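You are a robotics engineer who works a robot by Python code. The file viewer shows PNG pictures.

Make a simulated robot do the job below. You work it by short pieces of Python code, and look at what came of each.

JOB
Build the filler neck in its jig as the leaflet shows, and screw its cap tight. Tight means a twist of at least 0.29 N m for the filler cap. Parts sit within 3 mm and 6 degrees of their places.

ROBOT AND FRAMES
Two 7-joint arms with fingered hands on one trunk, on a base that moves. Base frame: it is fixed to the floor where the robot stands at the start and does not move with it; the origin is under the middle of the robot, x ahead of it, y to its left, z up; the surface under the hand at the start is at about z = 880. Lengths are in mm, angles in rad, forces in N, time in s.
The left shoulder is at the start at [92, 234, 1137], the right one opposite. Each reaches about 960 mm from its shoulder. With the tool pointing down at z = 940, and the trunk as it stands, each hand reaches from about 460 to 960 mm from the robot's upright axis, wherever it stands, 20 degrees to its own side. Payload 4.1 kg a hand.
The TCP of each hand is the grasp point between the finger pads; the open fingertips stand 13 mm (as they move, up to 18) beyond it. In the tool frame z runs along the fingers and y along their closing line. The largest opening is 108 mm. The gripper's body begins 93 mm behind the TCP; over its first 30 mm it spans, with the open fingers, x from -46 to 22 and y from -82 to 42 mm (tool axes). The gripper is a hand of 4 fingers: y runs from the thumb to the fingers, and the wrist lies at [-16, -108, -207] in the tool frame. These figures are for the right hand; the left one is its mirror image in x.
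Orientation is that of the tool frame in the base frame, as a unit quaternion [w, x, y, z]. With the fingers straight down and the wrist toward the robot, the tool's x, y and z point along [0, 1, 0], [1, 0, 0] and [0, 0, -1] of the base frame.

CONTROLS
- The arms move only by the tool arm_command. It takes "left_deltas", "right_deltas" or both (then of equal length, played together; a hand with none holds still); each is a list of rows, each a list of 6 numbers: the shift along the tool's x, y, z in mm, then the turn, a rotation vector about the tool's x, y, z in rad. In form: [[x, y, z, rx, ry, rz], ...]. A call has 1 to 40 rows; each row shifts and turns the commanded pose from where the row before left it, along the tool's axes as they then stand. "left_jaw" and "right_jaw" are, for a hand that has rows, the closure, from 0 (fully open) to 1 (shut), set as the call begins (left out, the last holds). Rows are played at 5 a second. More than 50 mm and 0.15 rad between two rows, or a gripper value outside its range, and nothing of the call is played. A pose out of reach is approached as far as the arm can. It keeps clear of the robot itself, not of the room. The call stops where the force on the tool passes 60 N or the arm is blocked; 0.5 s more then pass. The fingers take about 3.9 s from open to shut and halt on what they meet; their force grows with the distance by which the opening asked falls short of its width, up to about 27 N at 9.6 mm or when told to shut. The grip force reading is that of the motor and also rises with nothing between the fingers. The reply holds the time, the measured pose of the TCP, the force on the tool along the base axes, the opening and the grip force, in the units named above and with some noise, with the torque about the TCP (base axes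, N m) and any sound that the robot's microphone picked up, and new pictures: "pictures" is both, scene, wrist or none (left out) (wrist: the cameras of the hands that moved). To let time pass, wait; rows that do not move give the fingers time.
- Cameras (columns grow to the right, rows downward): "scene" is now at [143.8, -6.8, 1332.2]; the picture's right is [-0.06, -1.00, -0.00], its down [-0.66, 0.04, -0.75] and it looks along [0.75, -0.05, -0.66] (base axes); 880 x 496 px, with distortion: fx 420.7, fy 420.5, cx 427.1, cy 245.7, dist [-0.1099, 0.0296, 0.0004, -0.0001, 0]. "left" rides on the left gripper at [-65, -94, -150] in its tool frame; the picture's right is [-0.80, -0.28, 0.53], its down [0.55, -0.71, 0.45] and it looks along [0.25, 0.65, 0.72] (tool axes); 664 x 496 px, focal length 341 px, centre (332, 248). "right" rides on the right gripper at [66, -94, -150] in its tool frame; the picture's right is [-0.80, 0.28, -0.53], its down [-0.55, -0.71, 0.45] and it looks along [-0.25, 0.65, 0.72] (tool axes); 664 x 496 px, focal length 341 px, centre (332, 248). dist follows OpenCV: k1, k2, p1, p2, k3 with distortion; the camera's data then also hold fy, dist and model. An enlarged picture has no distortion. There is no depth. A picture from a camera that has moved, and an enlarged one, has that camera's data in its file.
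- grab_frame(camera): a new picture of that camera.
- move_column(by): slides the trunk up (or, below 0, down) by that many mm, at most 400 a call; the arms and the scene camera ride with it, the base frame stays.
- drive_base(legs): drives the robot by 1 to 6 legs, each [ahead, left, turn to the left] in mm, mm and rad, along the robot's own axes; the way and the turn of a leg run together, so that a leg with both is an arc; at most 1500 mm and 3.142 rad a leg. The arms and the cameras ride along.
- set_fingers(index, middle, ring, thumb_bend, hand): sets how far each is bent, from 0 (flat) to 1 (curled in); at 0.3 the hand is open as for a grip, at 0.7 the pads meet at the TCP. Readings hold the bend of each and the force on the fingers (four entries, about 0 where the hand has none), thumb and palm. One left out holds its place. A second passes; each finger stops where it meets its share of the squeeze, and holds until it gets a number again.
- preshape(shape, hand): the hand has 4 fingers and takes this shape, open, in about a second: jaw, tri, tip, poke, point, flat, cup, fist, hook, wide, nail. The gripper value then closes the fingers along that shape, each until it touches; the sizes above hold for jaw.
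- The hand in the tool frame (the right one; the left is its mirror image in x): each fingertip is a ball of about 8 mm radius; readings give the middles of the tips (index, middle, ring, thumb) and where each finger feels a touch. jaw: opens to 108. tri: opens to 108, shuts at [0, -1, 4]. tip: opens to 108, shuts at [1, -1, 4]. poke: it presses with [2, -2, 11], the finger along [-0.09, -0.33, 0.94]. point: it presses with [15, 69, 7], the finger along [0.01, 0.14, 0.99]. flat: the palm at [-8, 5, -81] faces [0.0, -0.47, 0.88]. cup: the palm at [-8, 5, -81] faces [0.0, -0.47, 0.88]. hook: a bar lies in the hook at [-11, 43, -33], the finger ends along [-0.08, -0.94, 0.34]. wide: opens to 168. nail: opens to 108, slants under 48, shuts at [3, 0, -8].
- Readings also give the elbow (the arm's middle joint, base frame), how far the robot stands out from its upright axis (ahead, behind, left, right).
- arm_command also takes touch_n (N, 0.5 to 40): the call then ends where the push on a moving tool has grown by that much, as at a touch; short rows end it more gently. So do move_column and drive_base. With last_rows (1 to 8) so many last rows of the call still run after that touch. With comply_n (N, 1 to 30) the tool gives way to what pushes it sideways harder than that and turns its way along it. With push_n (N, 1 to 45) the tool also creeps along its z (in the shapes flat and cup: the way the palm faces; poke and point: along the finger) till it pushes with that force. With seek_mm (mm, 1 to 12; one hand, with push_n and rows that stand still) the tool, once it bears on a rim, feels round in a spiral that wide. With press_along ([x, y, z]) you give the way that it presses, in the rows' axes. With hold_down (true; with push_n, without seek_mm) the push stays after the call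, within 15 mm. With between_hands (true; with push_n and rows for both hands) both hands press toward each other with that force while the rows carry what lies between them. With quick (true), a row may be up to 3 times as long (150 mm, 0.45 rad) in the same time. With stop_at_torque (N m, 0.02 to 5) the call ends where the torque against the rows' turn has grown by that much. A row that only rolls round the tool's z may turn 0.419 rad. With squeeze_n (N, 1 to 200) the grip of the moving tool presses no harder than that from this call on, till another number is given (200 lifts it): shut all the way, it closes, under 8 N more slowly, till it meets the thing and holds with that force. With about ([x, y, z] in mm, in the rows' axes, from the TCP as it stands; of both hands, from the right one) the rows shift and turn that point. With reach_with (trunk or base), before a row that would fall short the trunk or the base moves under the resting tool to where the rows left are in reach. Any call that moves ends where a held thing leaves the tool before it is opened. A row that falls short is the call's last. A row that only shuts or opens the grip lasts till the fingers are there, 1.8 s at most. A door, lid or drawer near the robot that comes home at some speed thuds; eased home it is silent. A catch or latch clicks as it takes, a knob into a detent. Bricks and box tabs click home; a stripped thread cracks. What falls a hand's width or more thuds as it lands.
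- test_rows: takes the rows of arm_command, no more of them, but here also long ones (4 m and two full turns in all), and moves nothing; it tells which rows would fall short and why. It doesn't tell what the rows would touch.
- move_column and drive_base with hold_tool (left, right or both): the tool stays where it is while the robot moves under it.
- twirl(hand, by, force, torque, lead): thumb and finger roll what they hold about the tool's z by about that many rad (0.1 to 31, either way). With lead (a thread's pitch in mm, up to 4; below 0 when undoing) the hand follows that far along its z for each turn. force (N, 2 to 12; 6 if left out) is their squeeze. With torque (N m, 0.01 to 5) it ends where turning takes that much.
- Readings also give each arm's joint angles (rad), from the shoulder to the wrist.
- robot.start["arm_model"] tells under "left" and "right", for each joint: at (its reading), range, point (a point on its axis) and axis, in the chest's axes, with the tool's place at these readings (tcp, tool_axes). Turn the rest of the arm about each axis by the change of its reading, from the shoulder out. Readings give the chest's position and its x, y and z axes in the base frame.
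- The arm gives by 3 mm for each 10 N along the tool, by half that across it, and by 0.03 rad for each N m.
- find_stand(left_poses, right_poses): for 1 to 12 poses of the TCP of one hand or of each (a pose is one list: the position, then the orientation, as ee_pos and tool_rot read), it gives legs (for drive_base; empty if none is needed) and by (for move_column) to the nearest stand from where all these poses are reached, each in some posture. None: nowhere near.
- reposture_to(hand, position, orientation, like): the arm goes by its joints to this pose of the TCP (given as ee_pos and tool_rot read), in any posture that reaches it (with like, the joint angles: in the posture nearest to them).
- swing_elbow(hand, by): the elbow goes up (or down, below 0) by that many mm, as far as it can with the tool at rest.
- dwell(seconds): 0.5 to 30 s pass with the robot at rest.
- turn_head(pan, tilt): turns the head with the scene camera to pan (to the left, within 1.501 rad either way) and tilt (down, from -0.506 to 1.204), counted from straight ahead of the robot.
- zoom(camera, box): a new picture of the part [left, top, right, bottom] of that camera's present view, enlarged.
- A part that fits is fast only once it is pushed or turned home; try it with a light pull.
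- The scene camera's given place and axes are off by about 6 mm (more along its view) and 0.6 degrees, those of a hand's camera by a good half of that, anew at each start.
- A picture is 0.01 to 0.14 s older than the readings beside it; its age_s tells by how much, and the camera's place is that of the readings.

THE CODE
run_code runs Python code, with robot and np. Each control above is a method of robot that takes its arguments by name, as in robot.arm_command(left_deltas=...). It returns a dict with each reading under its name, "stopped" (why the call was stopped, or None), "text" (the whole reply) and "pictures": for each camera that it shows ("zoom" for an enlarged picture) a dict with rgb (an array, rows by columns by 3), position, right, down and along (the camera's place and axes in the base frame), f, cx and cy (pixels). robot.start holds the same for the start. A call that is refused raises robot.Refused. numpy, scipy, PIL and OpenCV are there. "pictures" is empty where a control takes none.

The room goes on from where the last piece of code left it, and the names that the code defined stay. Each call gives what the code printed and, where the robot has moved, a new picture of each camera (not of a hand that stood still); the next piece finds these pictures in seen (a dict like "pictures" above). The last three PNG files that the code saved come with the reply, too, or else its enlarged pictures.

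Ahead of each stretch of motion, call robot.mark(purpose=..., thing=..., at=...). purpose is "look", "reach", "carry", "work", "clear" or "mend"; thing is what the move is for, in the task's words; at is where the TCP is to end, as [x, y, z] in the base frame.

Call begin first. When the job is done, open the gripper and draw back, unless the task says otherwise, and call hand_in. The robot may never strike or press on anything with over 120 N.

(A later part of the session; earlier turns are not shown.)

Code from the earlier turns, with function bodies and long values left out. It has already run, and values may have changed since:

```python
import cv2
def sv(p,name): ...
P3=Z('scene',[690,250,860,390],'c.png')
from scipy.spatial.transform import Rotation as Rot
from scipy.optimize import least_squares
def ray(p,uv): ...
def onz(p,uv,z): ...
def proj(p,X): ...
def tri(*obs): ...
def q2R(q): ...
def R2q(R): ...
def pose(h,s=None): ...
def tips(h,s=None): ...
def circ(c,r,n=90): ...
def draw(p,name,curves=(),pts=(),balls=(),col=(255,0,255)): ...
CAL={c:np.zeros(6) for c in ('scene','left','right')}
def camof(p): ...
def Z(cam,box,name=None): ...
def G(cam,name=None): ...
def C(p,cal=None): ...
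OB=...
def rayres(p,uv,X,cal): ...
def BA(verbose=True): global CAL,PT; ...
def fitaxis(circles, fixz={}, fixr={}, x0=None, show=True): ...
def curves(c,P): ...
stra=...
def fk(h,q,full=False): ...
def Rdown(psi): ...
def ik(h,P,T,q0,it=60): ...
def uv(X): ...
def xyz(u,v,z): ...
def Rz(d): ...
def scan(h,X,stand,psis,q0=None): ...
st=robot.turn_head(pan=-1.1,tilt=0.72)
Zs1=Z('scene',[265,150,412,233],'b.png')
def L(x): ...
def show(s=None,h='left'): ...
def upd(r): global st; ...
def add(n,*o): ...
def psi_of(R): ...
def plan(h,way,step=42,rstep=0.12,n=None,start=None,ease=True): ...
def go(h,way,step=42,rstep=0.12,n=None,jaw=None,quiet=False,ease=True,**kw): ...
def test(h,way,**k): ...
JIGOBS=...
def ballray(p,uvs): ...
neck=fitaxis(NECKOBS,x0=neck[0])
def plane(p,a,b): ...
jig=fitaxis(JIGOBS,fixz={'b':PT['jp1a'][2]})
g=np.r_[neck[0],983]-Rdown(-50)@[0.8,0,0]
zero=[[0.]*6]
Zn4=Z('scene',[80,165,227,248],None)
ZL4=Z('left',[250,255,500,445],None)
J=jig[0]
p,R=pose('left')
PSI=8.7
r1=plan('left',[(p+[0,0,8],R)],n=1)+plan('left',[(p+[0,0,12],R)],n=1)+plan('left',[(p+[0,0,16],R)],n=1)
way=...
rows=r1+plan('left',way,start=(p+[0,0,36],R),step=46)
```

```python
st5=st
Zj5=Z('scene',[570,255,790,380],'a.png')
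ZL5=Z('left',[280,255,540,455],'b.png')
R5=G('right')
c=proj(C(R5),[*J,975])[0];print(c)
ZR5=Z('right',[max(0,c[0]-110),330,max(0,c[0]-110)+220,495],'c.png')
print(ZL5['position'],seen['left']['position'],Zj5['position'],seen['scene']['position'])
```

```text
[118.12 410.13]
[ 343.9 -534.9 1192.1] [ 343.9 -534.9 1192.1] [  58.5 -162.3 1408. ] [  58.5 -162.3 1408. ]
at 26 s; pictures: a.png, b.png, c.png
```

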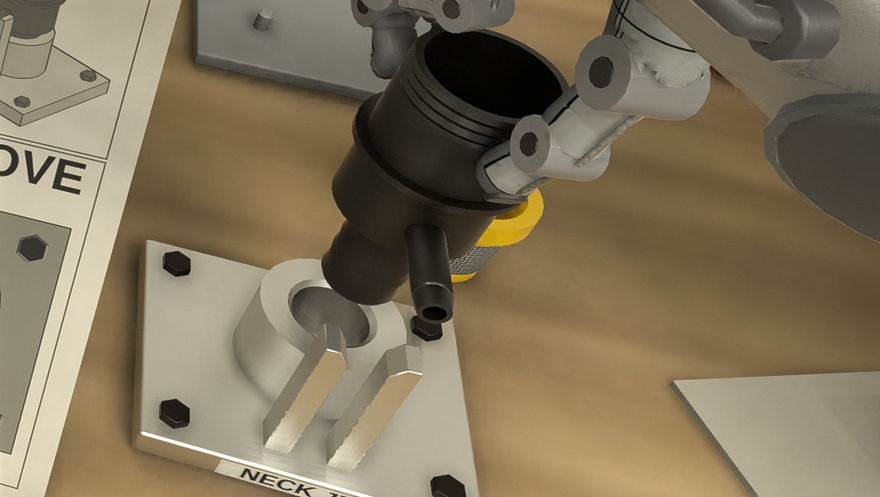

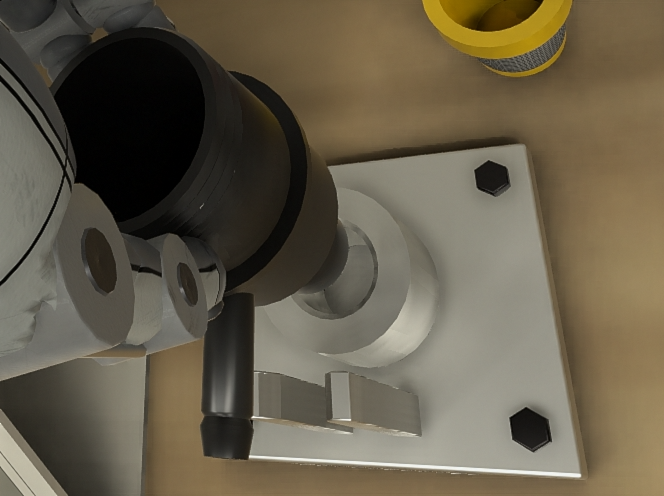

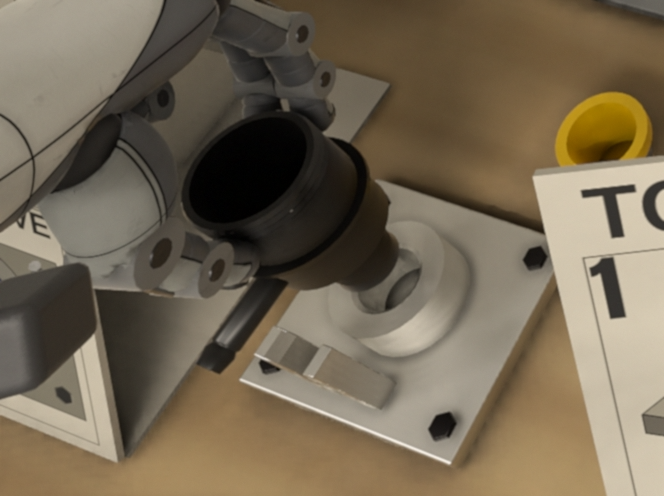

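```python
add('jbFR',(ZL5,(528,427)),(ZR5,(441,425)),(Zj5,(448,484)));add('jbBR',(ZL5,(490,177)),(ZR5,(534,256)));add('jFR',(ZL5,(583,475)),(ZR5,(451,463)));add('jFL',(Zj5,(142,433)),(ZR5,(241,380)))
add('jbFL',(Zj5,(175,411)));add('jp1a',(Zj5,(264,447)));add('jp2a',(Zj5,(328,465)));add('jp1t',(Zj5,(328,349)),(ZR5,(255,354)));add('jp2t',(Zj5,(423,374)),(ZL5,(351,420)))
add('l3foot',(Zj5,(672,381)))
BA(False);print(CAL)
for n in ['jbFR','jbBR','jFR','jFL','jp1t','jp2t']: print(n,PT[n],[round(float(np.linalg.norm(rayres(p,u_,PT[n],CAL))),1) for p,u_ in OB[n]])
JIGOBS['to'].append((ZL5,[(345,188),(385,209),(408,255),(404,305),(375,343),(335,353),(295,343)]))
JIGOBS['ti'].append((ZL5,[(360,228),(378,265),(367,301),(335,319),(303,307)]))
JIGOBS['b'].append((ZL5,[(438,290),(425,337),(390,364),(425,245)]))
jig=fitaxis(JIGOBS,x0=J)
stem=fitaxis({'s':[(Zj5,[(322,268),(328,286),(345,299),(370,304),(390,299)]),(ZL5,[(348,240),(346,262),(333,283),(312,293)]),(ZR5,[(399,250),(392,270),(375,286),(355,291)])]},x0=J)
top=fitaxis({'i':[(Zj5,[(424,57),(435,80),(470,107),(510,121),(500,38),(540,62),(561,90)]),(ZL5,[(56,95),(85,57),(135,37),(180,53),(204,100),(196,155),(165,200),(120,223)]),(ZR5,[(188,195),(205,155),(245,127),(280,119),(305,143),(295,180),(255,213),(215,223)])]},x0=J)
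bod=fitaxis({'b':[(Zj5,[(332,188),(340,213),(365,238),(395,252)]),(ZL5,[(337,210),(331,250),(305,288),(265,306)]),(ZR5,[(389,205),(380,240),(350,275),(310,289)])]},x0=J)
sp=tri((C(Zj5),(435,313)),(C(ZL5),(226,457)),(C(ZR5),(208,368)));print(sp,np.degrees(np.arctan2(*(sp[0][:2]-bod[0])[::-1])))
fk_=(PT['jp1t']+PT['jp2t'])/2;print('fork',fk_,np.degrees(np.arctan2(*(fk_[:2]-jig[0])[::-1])))
draw(C(ZL5),'a.png',curves(*jig)+curves(*stem)+curves(*top)+curves(*bod));draw(C(Zj5),'b.png',curves(*jig)+curves(*stem)+curves(*top)+curves(*bod))
```

```text
{'scene': array([-0.5 ,  4.3 ,  3.76, -3.33,  4.9 ,  3.27]), 'left': array([ 0.84,  0.44, -2.73, -1.77,  1.96, -6.72]), 'right': array([0.07, 3.1 , 8.97, 0.68, 1.33, 1.67])}
jbFR [ 371.85 -490.37  894.04] [0.5, 0.6, 0.8, 0.9, 0.6, 0.4, 0.9]
jbBR [ 445.19 -509.63  894.02] [0.2, 0.7, 0.2, 0.7]
jFR [ 358.14 -498.68  889.22] [0.4, 0.3, 0.2, 1.3, 0.4, 0.1]
jFL [ 388.27 -384.63  889.12] [0.1, 0.1, 0.4, 0.3, 0.4]
jp1t [ 385.26 -429.17  954.81] [0.2, 0.1, 0.4, 0.0, 0.3]
jp2t [ 377.37 -458.45  954.87] [0.2, 0.1, 0.2, 0.2, 0.2]
axis [ 425.43 -455.05] {'b': (890.5, 51.5), 'to': (923.2, 52.2), 'ti': (923.6, 31.8)} rms 0.46
axis [ 426.16 -456.68] {'s': (944.4, 25.0)} rms 0.29
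axis [ 426.7  -458.99] {'i': (1053.4, 40.6)} rms 0.55
axis [ 435.27 -441.95] {'b': (953.4, 48.9)} rms 3.75
(array([ 370.65, -442.17,  998.64]), [0.3095619007960229, 0.27156304675363907, 0.4574334704428249]) -179.80416992367645
fork [ 381.32 -443.81  954.84] 165.71188319490875
at 26 s; pictures: a.png, b.png
```

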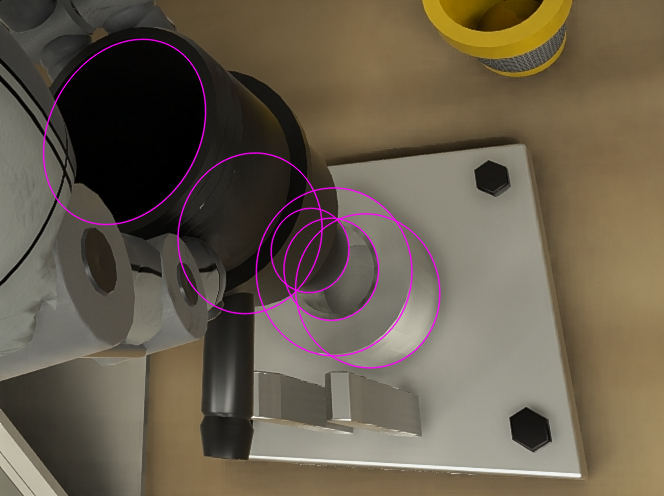

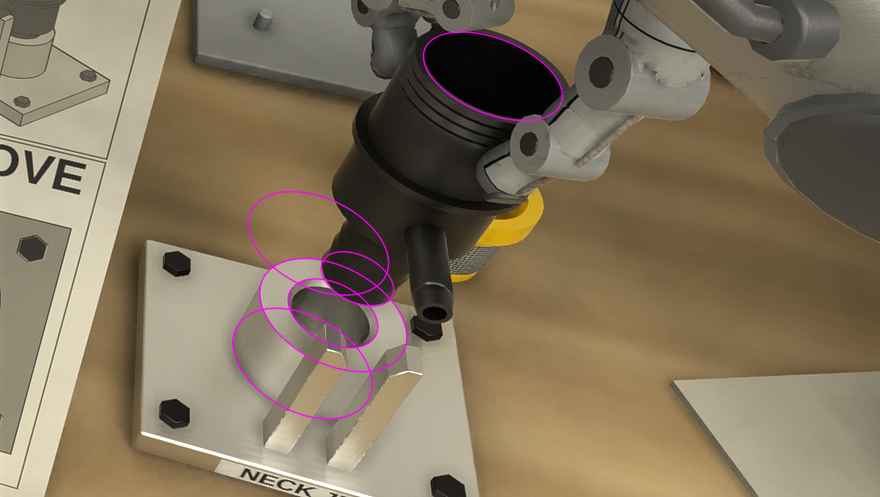

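```python
J=jig[0];p,R=pose('left')
s0=np.r_[stem[0],944.4]
dR=Rz(1.0)@Rot.from_rotvec([-0.012,-0.003,0]).as_matrix()
Rn=dR@R;off=dR@(p-s0)
w1=np.r_[J,930]+off;w2=np.r_[J,886]+off
print(w1,w2)
robot.mark(purpose='carry',thing='filler neck',at=L(w2+[0,0,4]))
rows=plan('left',[(w1,Rn)],n=2)+plan('left',[(w2+[0,0,10],Rn)],n=7,start=(w1,Rn),ease=False)+plan('left',[(w2,Rn)],n=6,start=(w2+[0,0,10],Rn),ease=False)
upd(robot.arm_command(left_deltas=rows,touch_n=4));show()
```

```text
[ 423.95 -454.01 1028.89] [ 423.95 -454.01  984.89]
stopped: stopped in row 15 (left hand): the force on the tool changed by as much as was asked; the commanded pose now lies on the row's line, as far along as the tool got | t 29.6 | pos [ 423.9 -454.   988.6] uv [ 526.1 -330.2  988.6] psi 9.7 z-axis [0.005, -0.012, -1.0]
  F [0.1, 0.4, 1.1] M [-0.01, -0.05, 0.01] w 38.7 gf 16.0 ff [8.7, 6.9, 0.0, 0.1, 14.7, 0.0] bend [0.56, 0.57, 1.0, 0.55]
  tips [[-10.4, 26.9, 4.3], [10.3, 27.3, 4.8], [26.5, -4.9, -71.6], [2.2, -29.4, 3.1]] q [1.864, 0.222, -1.646, 1.775, 1.267, -1.576, 2.389] elbow uv [ 413.18  -27.63 1304.4 ]
   left_touch : [[-9.2, 21.4, 3.2], [7.6, 21.7, 3.7], None, [0.3, -22.7, 3.3]]
   left joints allow a turn about the tool's z of : [1.745, -1.047]
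   stopped in row 15 (left hand) : the force on the tool changed by as much as was asked; the commanded pose now lies on the row's line, as far along as the tool got
at 30 s; pictures: scene, left
```

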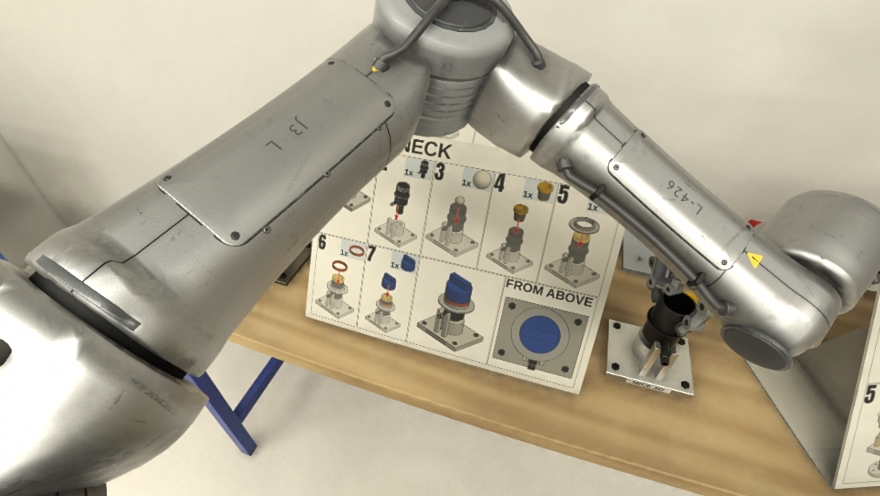

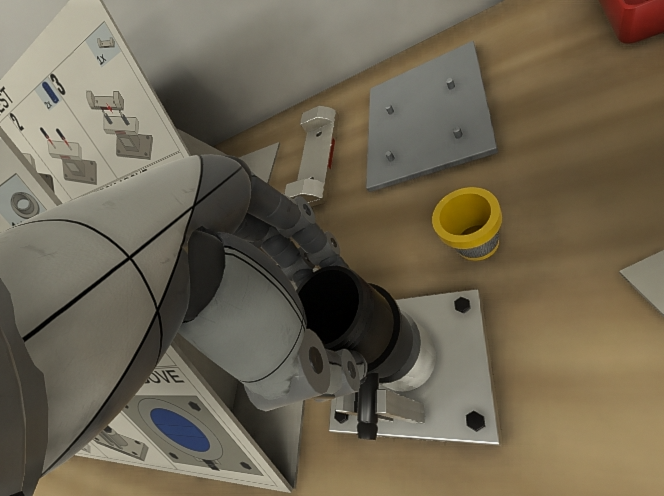

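```python
st6=st
Zj6=Z('scene',[580,295,740,385],'a.png')
ZL6=Z('left',[400,170,540,275],'b.png')
ZR6=Z('right',[60,360,240,495],'c.png')
```

```text
at 30 s; pictures: a.png, b.png, c.png
```

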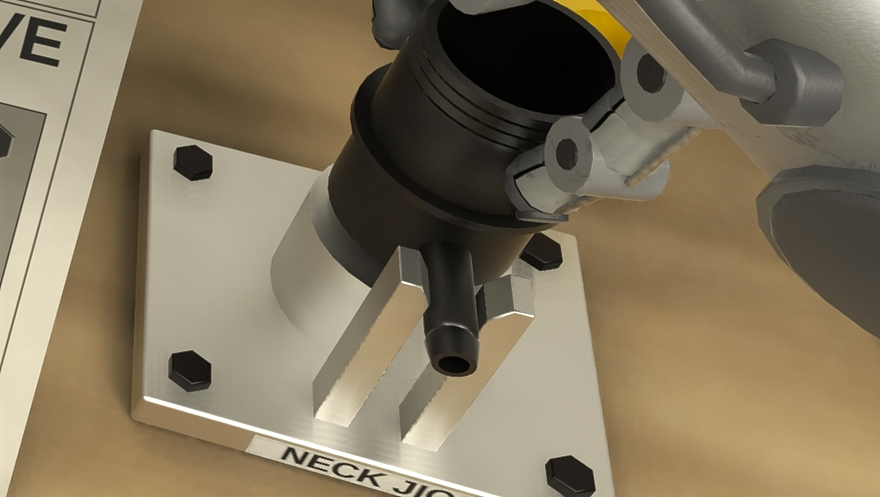

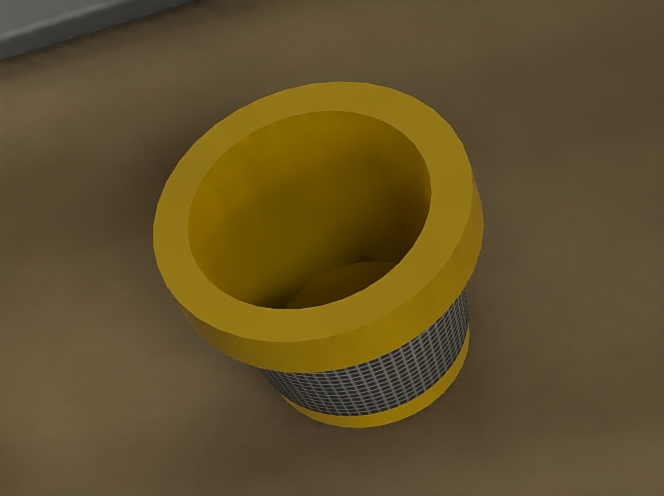

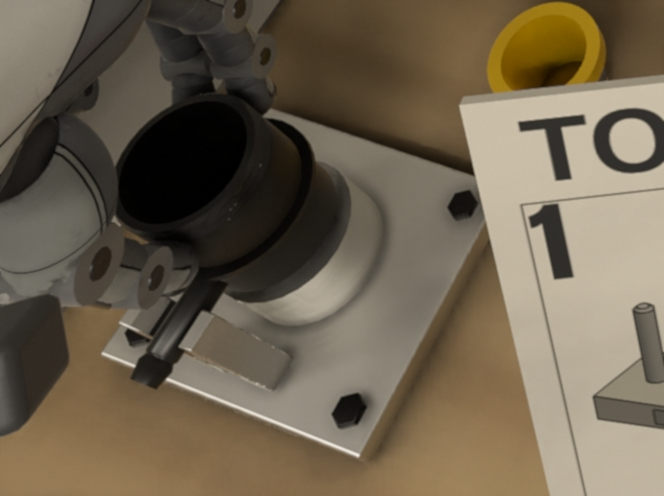

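```python
STROBS={
 'b':[(P3,[(373,145),(380,162),(405,179),(435,186),(458,182)]),(Zs1,[(402,392),(420,406),(452,411),(490,403),(511,382)]),(ZL6,[(310,417),(355,428),(410,414),(450,383),(469,345)])],
 'to':[(Zs1,[(353,265),(380,227),(445,210),(500,222),(519,250),(495,286),(430,303),(375,292)]),(ZL6,[(153,235),(175,165),(245,105),(340,81),(420,101),(466,150),(471,205),(440,270),(370,322),(275,342),(200,320),(163,278)])],
 'ti':[(Zs1,[(373,262),(440,221),(498,250),(432,291)]),(ZL6,[(188,228),(220,160),(335,110),(410,137),(431,195),(385,273),(285,309),(215,285)])]}
stra=fitaxis(STROBS,x0=stra[0])
p,R=pose('left');B=PT['ball'];print(B)
robot.mark(purpose='clear',thing='filler neck',at=L(p+[0,0,45]))
upd(robot.arm_command(left_deltas=zero,left_jaw=0.44));show()
robot.mark(purpose='reach',thing='ball',at=L(B+[0,0,3]))
way=[(p+[0,0,60],R),([*J,1160],5),(xyz(560,-250,1220),-3),(xyz(610,0,1228),-15),(xyz(575,260,1210),-20),(xyz(440,500,1090),-25),(B+[0,0,90],-25),(B+[0,0,40],-25)]
r=test('left',way,step=46)
if r['text'].startswith('every'): go('left',way,step=46)
```

```text
axis [ 497.35 -540.26] {'b': (877.0, 33.5), 'to': (921.2, 47.5), 'ti': (921.2, 35.9)} rms 0.51
[536.23 427.59 903.52]
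stopped: None | t 31.8 | pos [ 425.  -452.9  989. ] uv [ 526.88 -328.85  989.  ] psi 9.7 z-axis [0.005, -0.012, -1.0]
  F [-0.3, -0.3, -0.5] M [-0.03, -0.01, -0.01] w 59.8 gf 0.1 ff [0.1, 0.1, 0.0, 0.0, 0.0, 0.1] bend [0.48, 0.48, 0.95, 0.48]
  tips [[-9.5, 38.4, 3.8], [9.2, 38.4, 4.6], [26.9, -8.0, -60.2], [4.1, -39.6, 3.5]] q [1.862, 0.222, -1.646, 1.775, 1.265, -1.576, 2.389] elbow uv [ 414.4   -24.41 1304.3 ]
   left_mean force : [0.07, -0.05, 0.51]
   right_mean force : [0.14, 0.0, 0.02]
   left joints allow a turn about the tool's z of : [1.745, -1.047]
33 rows: every row is in reach
left fingertips at the last pose, as now bent (base frame): [[565.0, 403.0, 938.0], [573.0, 421.0, 938.0], [539.0, 456.0, 1002.0], [501.0, 448.0, 939.0]]
stopped: None | t 39.4 | pos [535.7 427.5 941.6] uv [408.24 550.52 941.6 ] psi -24.8 z-axis [0.002, 0.001, -1.0]
  F [0.2, -0.1, -0.2] M [0.01, -0.04, -0.02] w 60.1 gf 0.0 ff [0.0, 0.0, 0.0, 0.0, 0.1, 0.0] bend [0.48, 0.48, 0.95, 0.48]
  tips [[-9.5, 38.4, 3.8], [9.2, 38.4, 4.6], [26.9, -8.0, -60.2], [4.1, -39.6, 3.5]] q [1.344, 1.965, -1.859, 1.604, 2.388, -0.538, -0.74] elbow uv [  43.94  433.23 1315.8 ]
   left joints allow a turn about the tool's z of : [2.443, 0.0]
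at 39 s; pictures: scene, left
```

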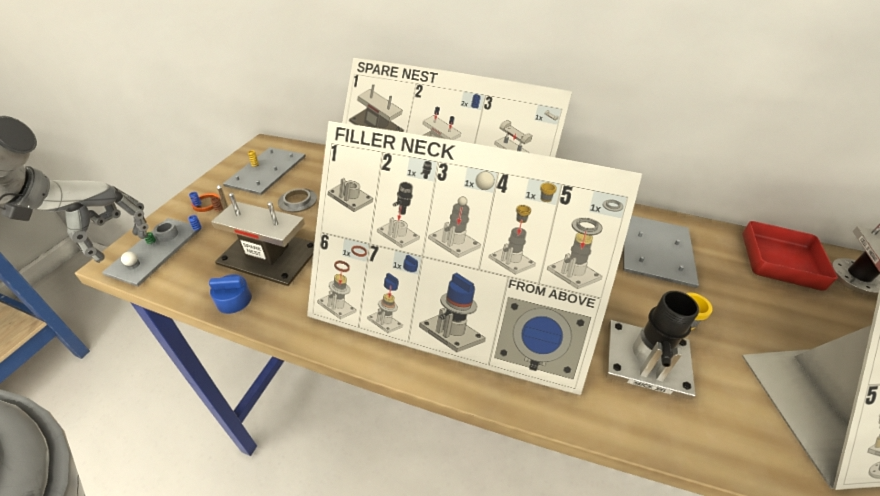

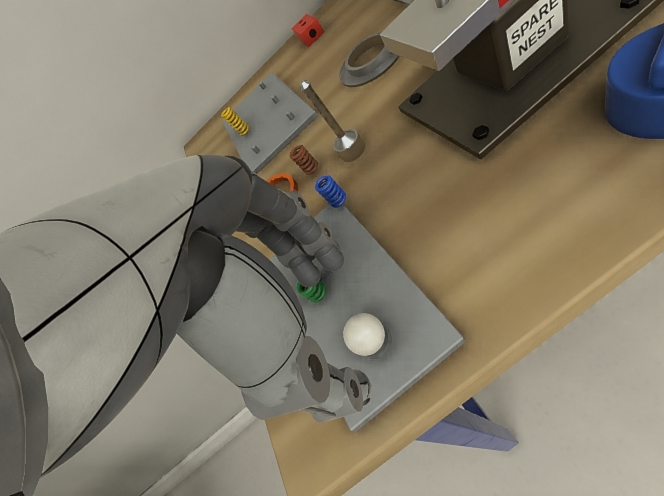

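```python
ZL7=Z('left',[280,235,480,385],None);draw(C(ZL7),'a.png',balls=[(B,13)]+[(t,8) for t in tips('left')])
Zj7=Z('scene',[585,280,765,382],None)
draw(C(Zj7),'b.png',[circ([*J,1000],23.5),circ([*J,1000],20),circ([*J,965],27.6)])
ZR7=Z('right',[60,360,240,495],None)
draw(C(ZR7),'c.png',[circ([*J,1000],23.5),circ([*J,1000],20),circ([*J,965],27.6)])
```

```text
at 39 s; pictures: a.png, b.png, c.png
```

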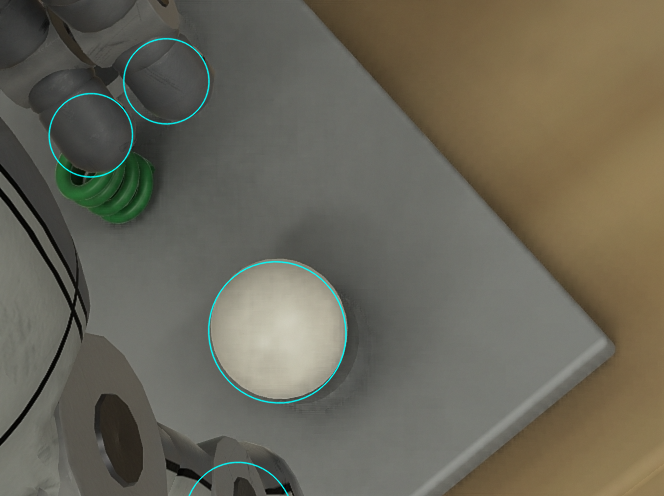

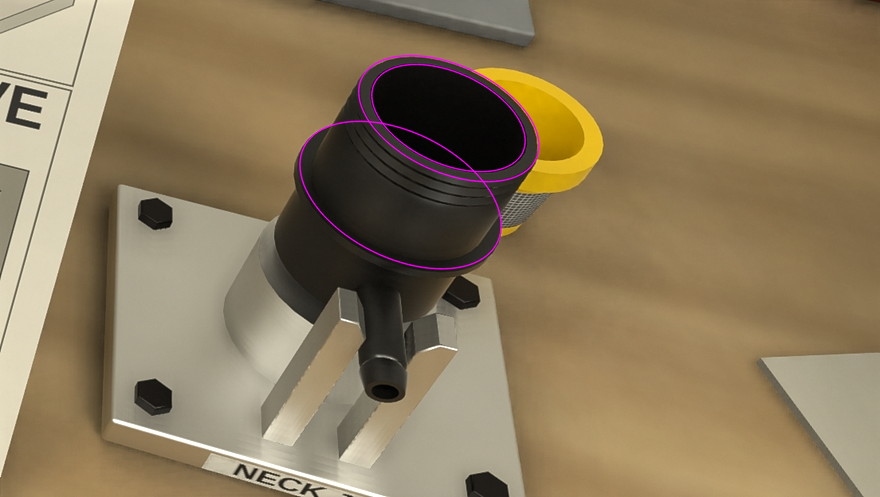

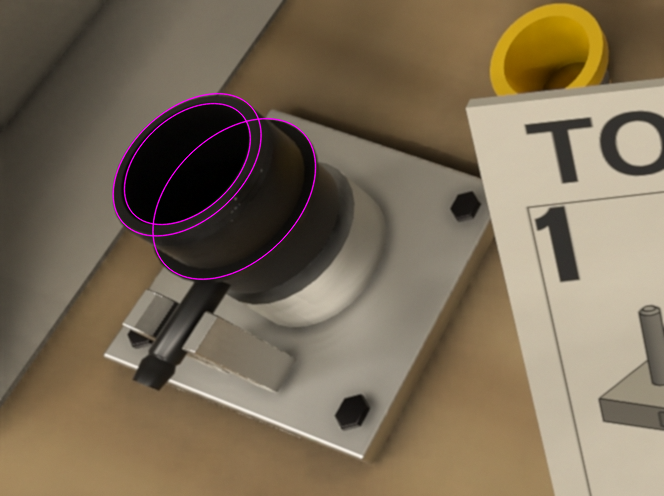

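```python
g=B+[0.3,0,3.0]
robot.mark(purpose='reach',thing='ball',at=L(g))
go('left',[(g,-25)],step=14,jaw=0.6)
upd(robot.arm_command(left_deltas=zero*2,left_jaw=1.0,squeeze_n=9));show()
```

```text
stopped: None | t 40.9 | pos [536.1 426.7 906.6] uv [408.84 549.84 906.6 ] psi -24.8 z-axis [0.002, 0.001, -1.0]
  F [-0.5, 0.4, 1.7] M [-0.01, 0.02, -0.02] w 42.5 gf 0.0 ff [0.0, 0.1, 0.0, 0.1, 0.0, 0.0] bend [0.54, 0.54, 0.95, 0.54]
  tips [[-10.5, 29.3, 3.8], [9.7, 29.5, 4.1], [26.9, -8.0, -60.2], [2.5, -29.4, 2.9]] q [1.293, 1.906, -1.897, 1.562, 2.519, -0.475, -0.867] elbow uv [  63.7   440.64 1310.4 ]
   left joints allow a turn about the tool's z of : [2.443, 0.0]
stopped: None | t 43.0 | pos [536.1 426.8 906.8] uv [408.81 549.94 906.8 ] psi -24.8 z-axis [0.002, 0.001, -1.0]
  F [0.7, -0.1, 0.4] M [0.03, -0.02, 0.03] w 20.4 gf 6.6 ff [2.3, 3.2, 0.1, 0.1, 5.3, 0.1] bend [0.63, 0.63, 0.99, 0.62]
  tips [[-9.5, 16.3, 4.1], [9.5, 16.9, 3.5], [27.0, -7.3, -67.1], [1.1, -19.8, 3.2]] q [1.293, 1.908, -1.897, 1.562, 2.517, -0.475, -0.867] elbow uv [  63.7   440.64 1310.4 ]
   left_mean force : [-0.01, 0.07, 0.17]
   left_touch : [[-6.2, 12.1, 4.6], [6.9, 12.2, 3.5], None, [1.5, -12.1, 2.2]]
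   right_mean force : [0.09, 0.05, -0.08]
   left joints allow a turn about the tool's z of : [2.443, 0.0]
at 43 s; pictures: scene, left
```

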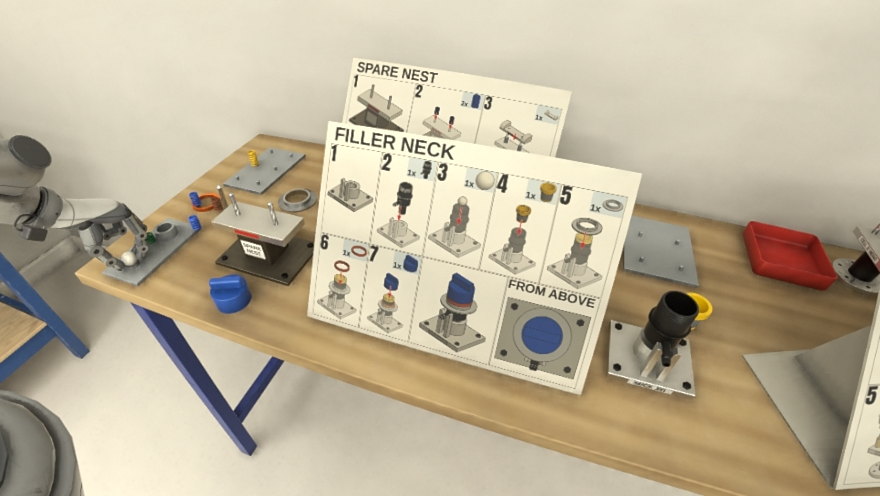

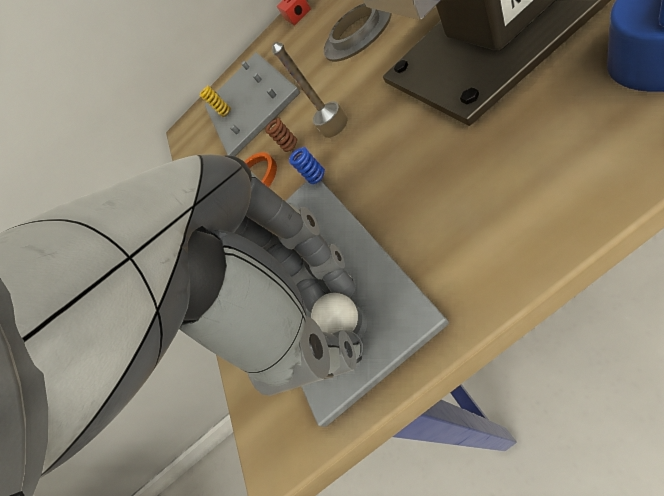

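```python
p,R=pose('left')
robot.mark(purpose='carry',thing='ball',at=L([*J,1015]))
way=[(p+[0,0,50],-25),(xyz(440,505,1090),-25),(xyz(575,260,1215),-20),(xyz(610,0,1232),-18),(xyz(560,-260,1222),-24),([*J,1150],-27),([*J,1028],-27)]
r=test('left',way,step=46)
if r['text'].startswith('every'): go('left',way,step=46)
```

```text
31 rows: every row is in reach
left fingertips at the last pose, as now bent (base frame): [[430.0, -469.0, 1027.0], [440.0, -452.0, 1027.0], [427.0, -426.0, 1098.0], [404.0, -444.0, 1028.0]]
stopped: None | t 49.7 | pos [ 420.3 -453.6 1030.2] uv [ 522.51 -330.73 1030.2 ] psi -27.6 z-axis [0.0, -0.004, -1.0]
  F [-0.2, -0.7, -0.2] M [0.0, -0.04, 0.0] w 18.8 gf 6.5 ff [4.1, 4.9, 0.0, 0.0, 8.5, 0.0] bend [0.64, 0.63, 1.0, 0.62]
  tips [[-9.0, 14.6, 3.3], [9.5, 16.9, 3.5], [26.8, -4.0, -71.4], [1.1, -19.8, 3.2]] q [1.812, 0.417, -1.573, 1.948, 1.047, -1.318, 1.833] elbow uv [ 423.89   48.25 1310.  ]
   left_touch : [[-6.0, 11.6, 3.9], [6.7, 11.9, 3.3], None, [0.9, -12.9, 2.7]]
   left joints allow a turn about the tool's z of : [3.142, -1.745]
at 50 s; pictures: scene, left
```

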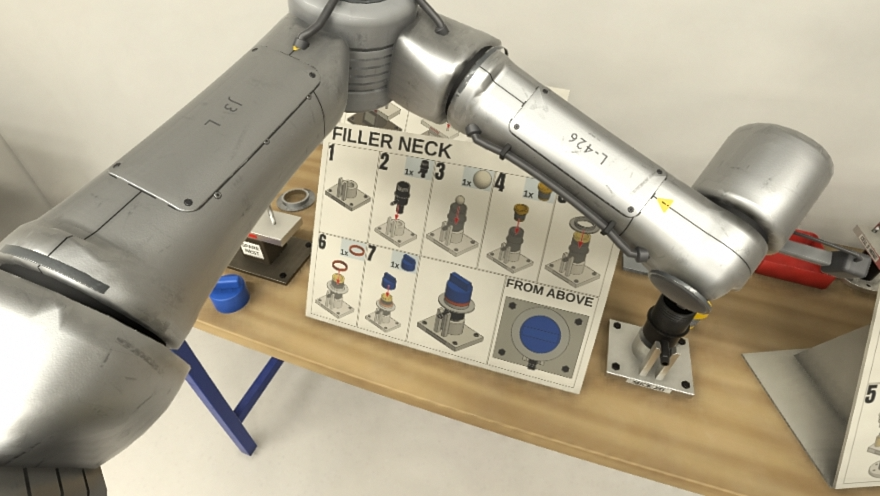

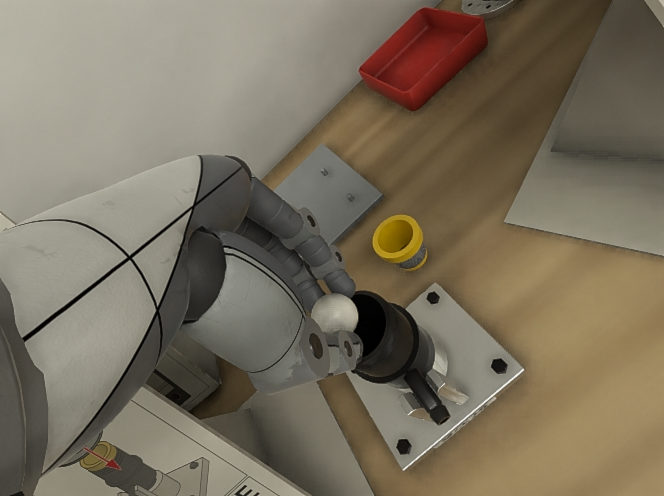

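```python
robot.mark(purpose='carry',thing='ball',at=L([*J,1014.5]))
go('left',[([*J,1014.5],-27)],n=3)
p,R=pose('left');err=np.linalg.norm(p[:2]-J);print(err)
if err<3:
    robot.mark(purpose='clear',thing='ball',at=L(p))
    upd(robot.arm_command(left_deltas=zero,left_jaw=0.6));show()
def armpts(s,h='left'):
    P,T,pts,ax=fk(h,s[h+'_joint angles'],True)
    Rc=np.array(s['chest axes']).T;c=np.array(s['chest position'])
    return Rc@P+c,Rc@T,pts@Rc.T+c,ax@Rc.T
P,T,pts,ax=armpts(st);print(P,[uv(x).round() for x in pts],[uv(a) for a in ax])
S8=G('scene');R8=G('right');st8=st
W=pose('left')[0]+pose('left')[1]@[16,-108,-207]
bl=[(W,45),(W+ax[6]*50,45),(W+ax[5]*90,45),(pts[4],50),(pts[3],55),(pose('left')[0]+pose('left')[1]@[-65,-94,-150],25)]
draw(C(S8),'a.png',balls=bl);draw(C(R8),'b.png',balls=bl)
```

```text
stopped: None | t 51.5 | pos [ 426.2 -454.  1015. ] uv [ 528.32 -329.61 1015.  ] psi -26.7 z-axis [-0.005, 0.004, -1.0]
  F [-0.3, 0.3, -0.4] M [-0.01, 0.01, 0.03] w 17.9 gf 6.1 ff [2.6, 3.5, 0.0, 0.0, 6.0, 0.1] bend [0.64, 0.63, 1.0, 0.63]
  tips [[-9.7, 15.6, 3.5], [8.2, 16.2, 4.2], [26.8, -4.0, -71.4], [1.1, -19.8, 3.2]] q [1.791, 0.4, -1.588, 1.925, 1.03, -1.318, 1.838] elbow uv [ 426.82   43.44 1299.8 ]
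   left_touch : [[-7.1, 10.9, 3.9], [7.3, 11.8, 4.0], None, [0.0, -13.2, 3.3]]
   left joints allow a turn about the tool's z of : [3.142, -1.745]
1.2975496503467856
stopped: None | t 53.1 | pos [ 426.3 -453.9 1015. ] uv [ 528.39 -329.48 1015.  ] psi -26.7 z-axis [-0.005, 0.004, -1.0]
  F [0.3, -0.1, 0.1] M [0.0, 0.0, 0.02] w 41.4 gf 0.0 ff [0.1, 0.1, 0.1, 0.0, 0.0, 0.0] bend [0.54, 0.54, 0.95, 0.55]
  tips [[-8.8, 29.0, 4.0], [8.6, 30.0, 5.4], [26.9, -8.1, -59.6], [2.0, -30.5, 3.3]] q [1.791, 0.4, -1.588, 1.925, 1.031, -1.318, 1.836] elbow uv [ 426.82   43.44 1299.8 ]
   left_mean force : [0.22, -0.08, 0.17]
   right_mean force : [0.14, 0.18, 0.08]
   left joints allow a turn about the tool's z of : [3.142, -1.745]
[ 422.4  -452.51 1018.73] [array([  29.,   -5., 1194.]), array([  51.,   61., 1219.]), array([ 162.,   65., 1247.]), array([ 426.,   43., 1301.]), array([ 430.,  -62., 1267.]), array([ 421., -292., 1226.]), array([ 454., -298., 1182.])] [array([ 0.  , -0.95, -0.3 ]), array([-0.22, -0.29,  0.93]), array([-0.97, -0.03, -0.24]), array([ 0.22,  0.31, -0.93]), array([0.24, 0.9 , 0.36]), array([-0.7 ,  0.42, -0.58]), array([-0.59,  0.12,  0.8 ])]
at 53 s; pictures: scene, left, a.png, b.png
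```

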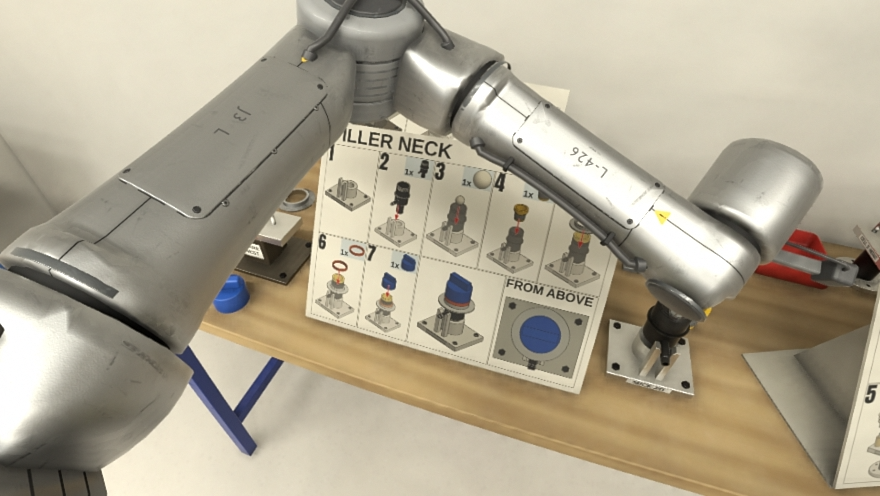

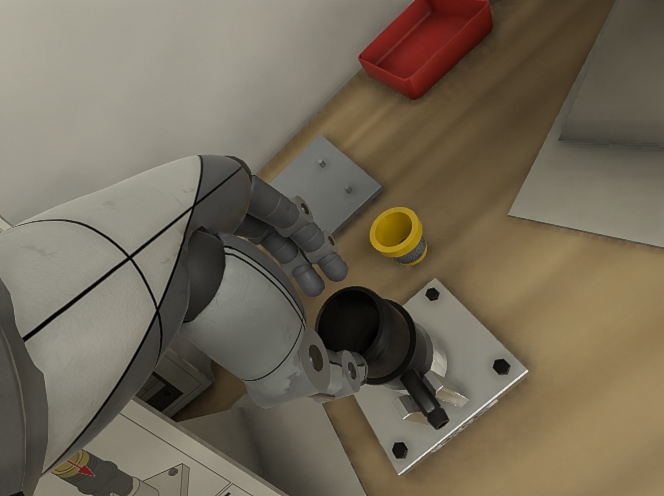

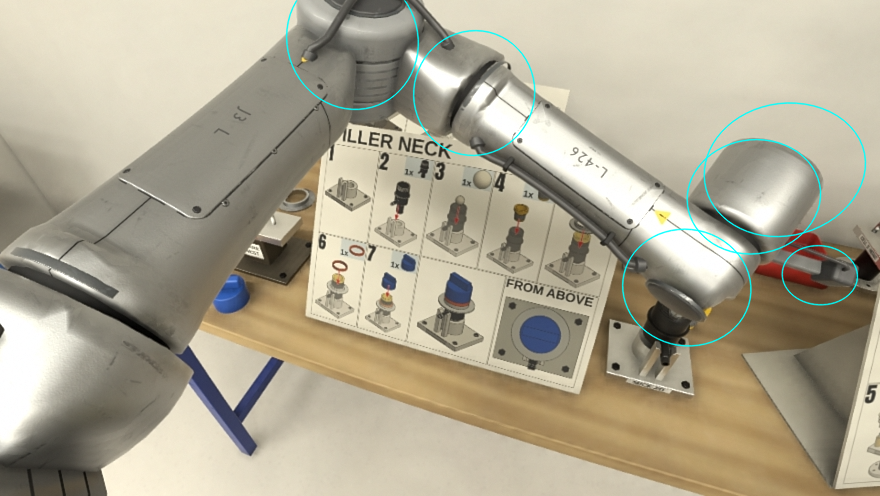

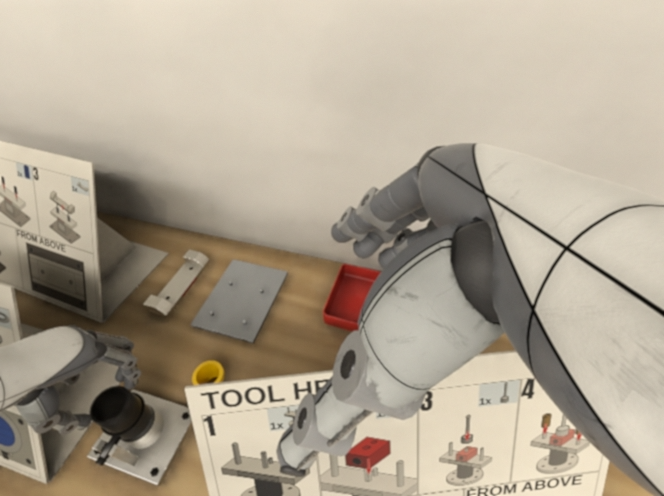

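```python
Zc8=Z('scene',[733,225,880,308],None);draw(C(Zc8),'a.png',balls=bl[-1:])
ZL8=Z('left',[290,190,530,370],None);draw(C(ZL8),'b.png',curves(*stra)+[circ([*J,1000],23.5),circ([*J,1000],20)])
def quad(a,b,c,d,n=45):
    s=np.linspace(0,1,n)[:,None,None];t=np.linspace(0,1,n)[None,:,None]
    a,b,c,d=map(np.array,(a,b,c,d))
    return ((1-s)*((1-t)*a+t*b)+s*((1-t)*c+t*d)).reshape(-1,3)
OBS={'leaf1':quad(xyz(428,182,882),xyz(430,-241,882),xyz(575,184,1146),xyz(580,-238,1146)),
 'leaf2':quad([748,108,882],xyz(690,-135,882),[887,59,1146],[751,-338,1146]),
 'leaf3':quad(xyz(403,-553,882),xyz(562,-940,882),xyz(536,-488,1146),xyz(695,-877,1146)),
 'neck':np.concatenate([circ([*J,z],24 if z>966 else 28,24) for z in range(930,1001,10)]),
 'nest':np.r_[quad(PT['nestFL'],PT['nestFR'],PT['nestFL']+PT['nestBR']-PT['nestFR'],PT['nestBR'],20),np.linspace(PT['pinLtop'],PT['pinLtop']-[0,0,45],8),np.linspace(PT['pinRtop'],PT['pinRtop']-[0,0,45],8)],
 'valve':np.linspace(PT['pin3top'],PT['pin3top']-[0,0,80],12)}
def ikmin(h,P,T,q0,s,it=40):
    Rc=np.array(s['chest axes']).T;c=np.array(s['chest position']);P=Rc.T@(P-c);T=Rc.T@T;q=np.array(q0,float)
    for k in range(it):
        p,R,pts,ax=fk(h,q,True);e=np.r_[(P-p)/300,Rot.from_matrix(T@R.T).as_rotvec()]
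        Jm=np.r_[np.cross(ax,p-pts).T/300,ax.T];q=q+np.clip(Jm.T@np.linalg.solve(Jm@Jm.T+1e-4*np.eye(6),e),-.1,.1)
    return q
def clear(P,psi,q0=None):
    P=np.array(P,float);T=Rdown(psi) if np.isscalar(psi) else psi
    q=ikmin('left',P,T,st['left_joint angles'] if q0 is None else q0,st);s=dict(st);s['left_joint angles']=q
    _,_,pts,ax=armpts(s);W=P+T@[16,-108,-207];t=lambda *v:P+T@np.array(v)
    caps={'fore':(pts[4],W+60*ax[5],42),'elb':(pts[3],pts[4],55),'wrist':(W+25*ax[6],W-45*ax[6],42),'cam':(t(-65,-94,-150),t(-70,-107,-165),24),'palm':(t(16,-70,-155),t(12,15,-95),36),'thumb':(t(5,-40,-100),t(5,-50,-50),22),'thtip':(t(5,-55,-45),t(4,-42,3),12),'fing':(t(0,50,-60),t(0,48,-15),22)}
    out=[]
    for n,(a,b,r) in caps.items():
        for o,X in OBS.items():
            k=np.clip((X-a)@(b-a)/((b-a)@(b-a)),0,1);d=np.linalg.norm(X-a-k[:,None]*(b-a),axis=1).min()-r
            if d<50: out.append((n,o,round(d)))
    print(psi if np.isscalar(psi) else 'R',q,'elbow',uv(pts[3]).round(),out)
    return q
for psi in (-15,-25,-30,-35,-45): clear([*stra[0],920],psi)
for psi in (10,0,-15): clear([*J,975],psi)
```

```text
-15 [ 1.69  0.07 -1.71  1.31  1.04 -1.2   1.8 ] elbow [ 414.  -63. 1221.] [('cam', 'leaf3', 14), ('palm', 'neck', 36), ('thumb', 'neck', 23), ('thtip', 'neck', 30)]
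-25 [ 1.67  0.12 -1.69  1.36  0.99 -1.11  1.66] elbow [ 421.  -43. 1218.] [('wrist', 'neck', 50), ('cam', 'leaf3', 33), ('palm', 'neck', 34), ('thumb', 'neck', 17), ('thtip', 'neck', 23)]
-30 [ 1.66  0.14 -1.69  1.38  0.98 -1.06  1.59] elbow [ 423.  -34. 1216.] [('fore', 'leaf1', 47), ('wrist', 'neck', 49), ('cam', 'leaf3', 44), ('palm', 'neck', 34), ('thumb', 'neck', 15), ('thtip', 'neck', 20)]
-35 [ 1.65  0.16 -1.69  1.39  0.97 -1.    1.51] elbow [ 425.  -26. 1217.] [('fore', 'leaf1', 42), ('wrist', 'neck', 49), ('palm', 'neck', 34), ('thumb', 'neck', 14), ('thtip', 'neck', 18)]
-45 [ 1.65  0.19 -1.7   1.4   1.   -0.88  1.35] elbow [ 428.  -14. 1221.] [('fore', 'leaf1', 32), ('wrist', 'neck', 49), ('palm', 'neck', 35), ('thumb', 'neck', 13), ('thtip', 'neck', 17)]
10 [ 1.75  0.19 -1.57  1.72  1.18 -1.67  2.33] elbow [ 422.  -27. 1261.] [('palm', 'leaf1', 39), ('palm', 'neck', 34), ('thumb', 'neck', 14), ('thtip', 'neck', 6), ('fing', 'neck', 2)]
0 [ 1.74  0.24 -1.59  1.78  1.1  -1.59  2.21] elbow [ 426.   -9. 1262.] [('palm', 'leaf1', 41), ('palm', 'neck', 34), ('thumb', 'neck', 14), ('thtip', 'neck', 6), ('fing', 'neck', 2)]
-15 [ 1.73  0.31 -1.62  1.86  1.   -1.43  2.02] elbow [ 429.   18. 1267.] [('palm', 'leaf1', 44), ('palm', 'neck', 34), ('thumb', 'neck', 14), ('thtip', 'neck', 6), ('fing', 'neck', 2)]
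at 53 s; pictures: a.png, b.png
```

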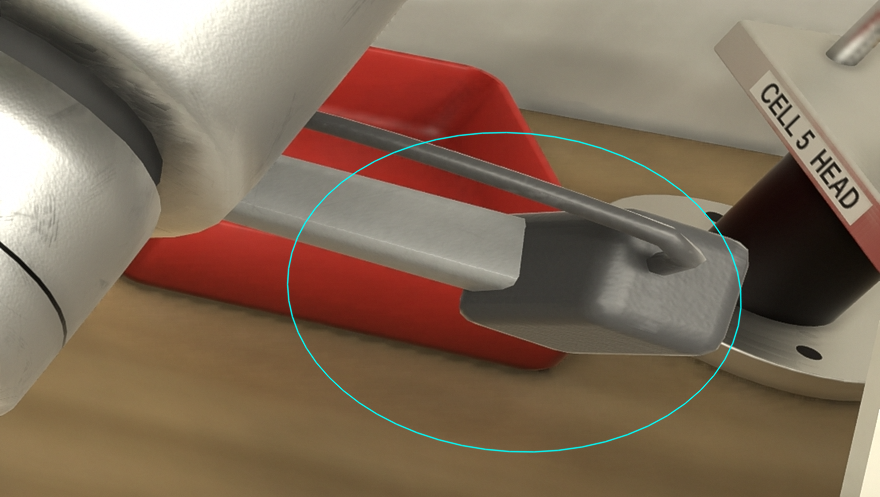

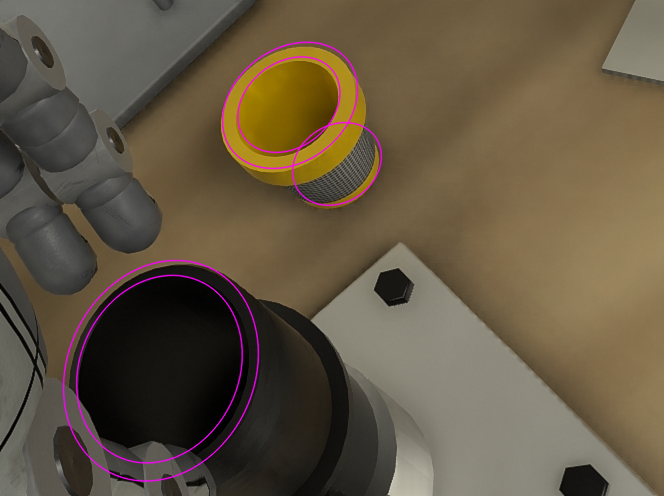

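```python
STROBS['to'].append((ZL8,[(221,125),(240,78),(303,46),(345,62),(357,92),(335,143),(275,172),(236,157)]))
STROBS['ti'].append((ZL8,[(237,120),(298,61),(339,96),(277,156)]))
stra=fitaxis(STROBS,x0=stra[0]);Sx=stra[0];zt=stra[1]['to'][0]
p,R=pose('left')
robot.mark(purpose='reach',thing='strainer',at=L([*Sx,zt]))
way=[(np.r_[p[:2]*.85+Sx*.15,1032],-26),(np.r_[p[:2]*.2+Sx*.8,1028],-23),([*Sx,990],-22),([*Sx,zt+28],-22)]
go('left',way,step=28,jaw=0.36)
```

```text
axis [ 497.05 -539.88] {'b': (877.3, 33.4), 'to': (921.4, 47.4), 'ti': (921.4, 35.9)} rms 0.62
stopped: None | t 55.3 | pos [ 496.2 -541.9  951.5] uv [ 618.51 -396.63  951.5 ] psi -22.3 z-axis [0.003, -0.001, -1.0]
  F [-0.7, 1.1, 0.4] M [-0.02, 0.01, 0.0] w 71.1 gf 0.2 ff [0.0, 0.0, 0.0, 0.1, 0.0, 0.0] bend [0.44, 0.45, 0.95, 0.43]
  tips [[-9.3, 42.7, 4.3], [9.1, 41.3, 5.2], [26.9, -8.1, -59.6], [5.3, -41.7, 2.8]] q [1.714, 0.138, -1.656, 1.403, 1.026, -1.178, 1.7] elbow uv [ 418.    -44.25 1240.1 ]
   left joints allow a turn about the tool's z of : [1.745, -0.698]
at 55 s; pictures: scene, left
```

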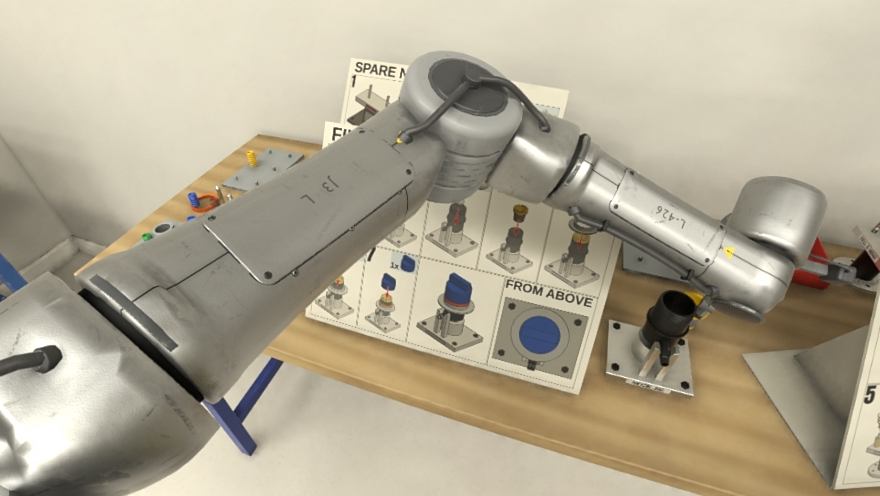

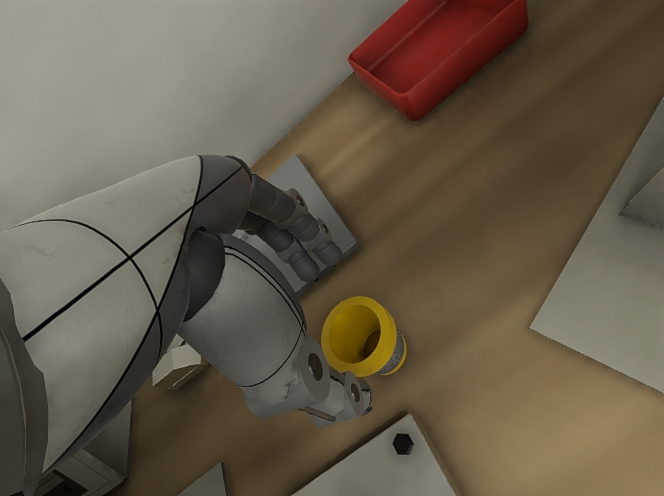

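```python
ZL9=Z('left',[280,270,440,390],None);draw(C(ZL9),'a.png',curves(*stra))
def snap(p,c,r,win=6,n=72,mask=None,sign=0):
    # strongest colour edge near the projected circle
    im=cv2.GaussianBlur(p['rgb'].astype(np.float32),(0,0),0.8);q=C(p)
    A=proj(q,circ(c,r,n+1)[:-1]);Bq=proj(q,circ(c,r+1,n+1)[:-1]);out=[]
    for a,b in zip(A,Bq):
        d=(b-a)/np.linalg.norm(b-a);ts=np.arange(-win,win+.1,.25);pp=(a+ts[:,None]*d).astype(np.float32)
        if pp.min()<1 or pp[:,0].max()>im.shape[1]-2 or pp[:,1].max()>im.shape[0]-2: continue
        if mask and not mask(a): continue
        v=cv2.remap(im,pp[None,:,0].copy(),pp[None,:,1].copy(),cv2.INTER_LINEAR)[0]
        g=np.linalg.norm(v[4:]-v[:-4],axis=1);k=g.argmax()
        if 0<k<len(g)-1 and g[k]>4: out.append(tuple(pp[k+2]))
    return out
def fitc(obs,c0,r=None,z=None):
    rays=[ray(C(p),u_) for p,us in obs for u_ in us];O=np.array([a for a,b in rays]);D=np.array([b for a,b in rays])
    def f(x):
        zz=x[2] if z is None else z;X=O+D*((zz-O[:,2])/D[:,2])[:,None]
        return np.linalg.norm(X[:,:2]-x[:2],axis=1)-(x[3] if r is None else r)
    s=least_squares(f,np.r_[c0,r or 25],loss='soft_l1',f_scale=0.15)
    x=s.x.copy()
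    if z is not None: x[2]=z
    if r is not None: x[3]=r
    print('circle',x[:3],'dia',round(2*x[3],2),'n',len(O),'mad',np.median(abs(s.fun)).round(2));return x
e6=snap(ZL6,[*Sx,zt],23.7,8);e8=snap(ZL8,[*Sx,zt],23.7,6);e9=snap(ZL9,[*Sx,zt],23.7,10)
fitc([(ZL9,e9)],[*Sx,zt],z=zt);fitc([(ZL9,e9)],[*Sx,zt],r=23.5);x=fitc([(ZL9,e9),(ZL8,e8),(ZL6,e6)],[*Sx,zt])
```

```text
circle [ 496.36 -538.98  921.39] dia 47.2 n 64 mad 0.04
circle [ 495.87 -539.1   922.17] dia 47.0 n 64 mad 0.04
circle [ 497.06 -539.11  920.78] dia 47.29 n 208 mad 0.33
at 55 s; pictures: a.png
```

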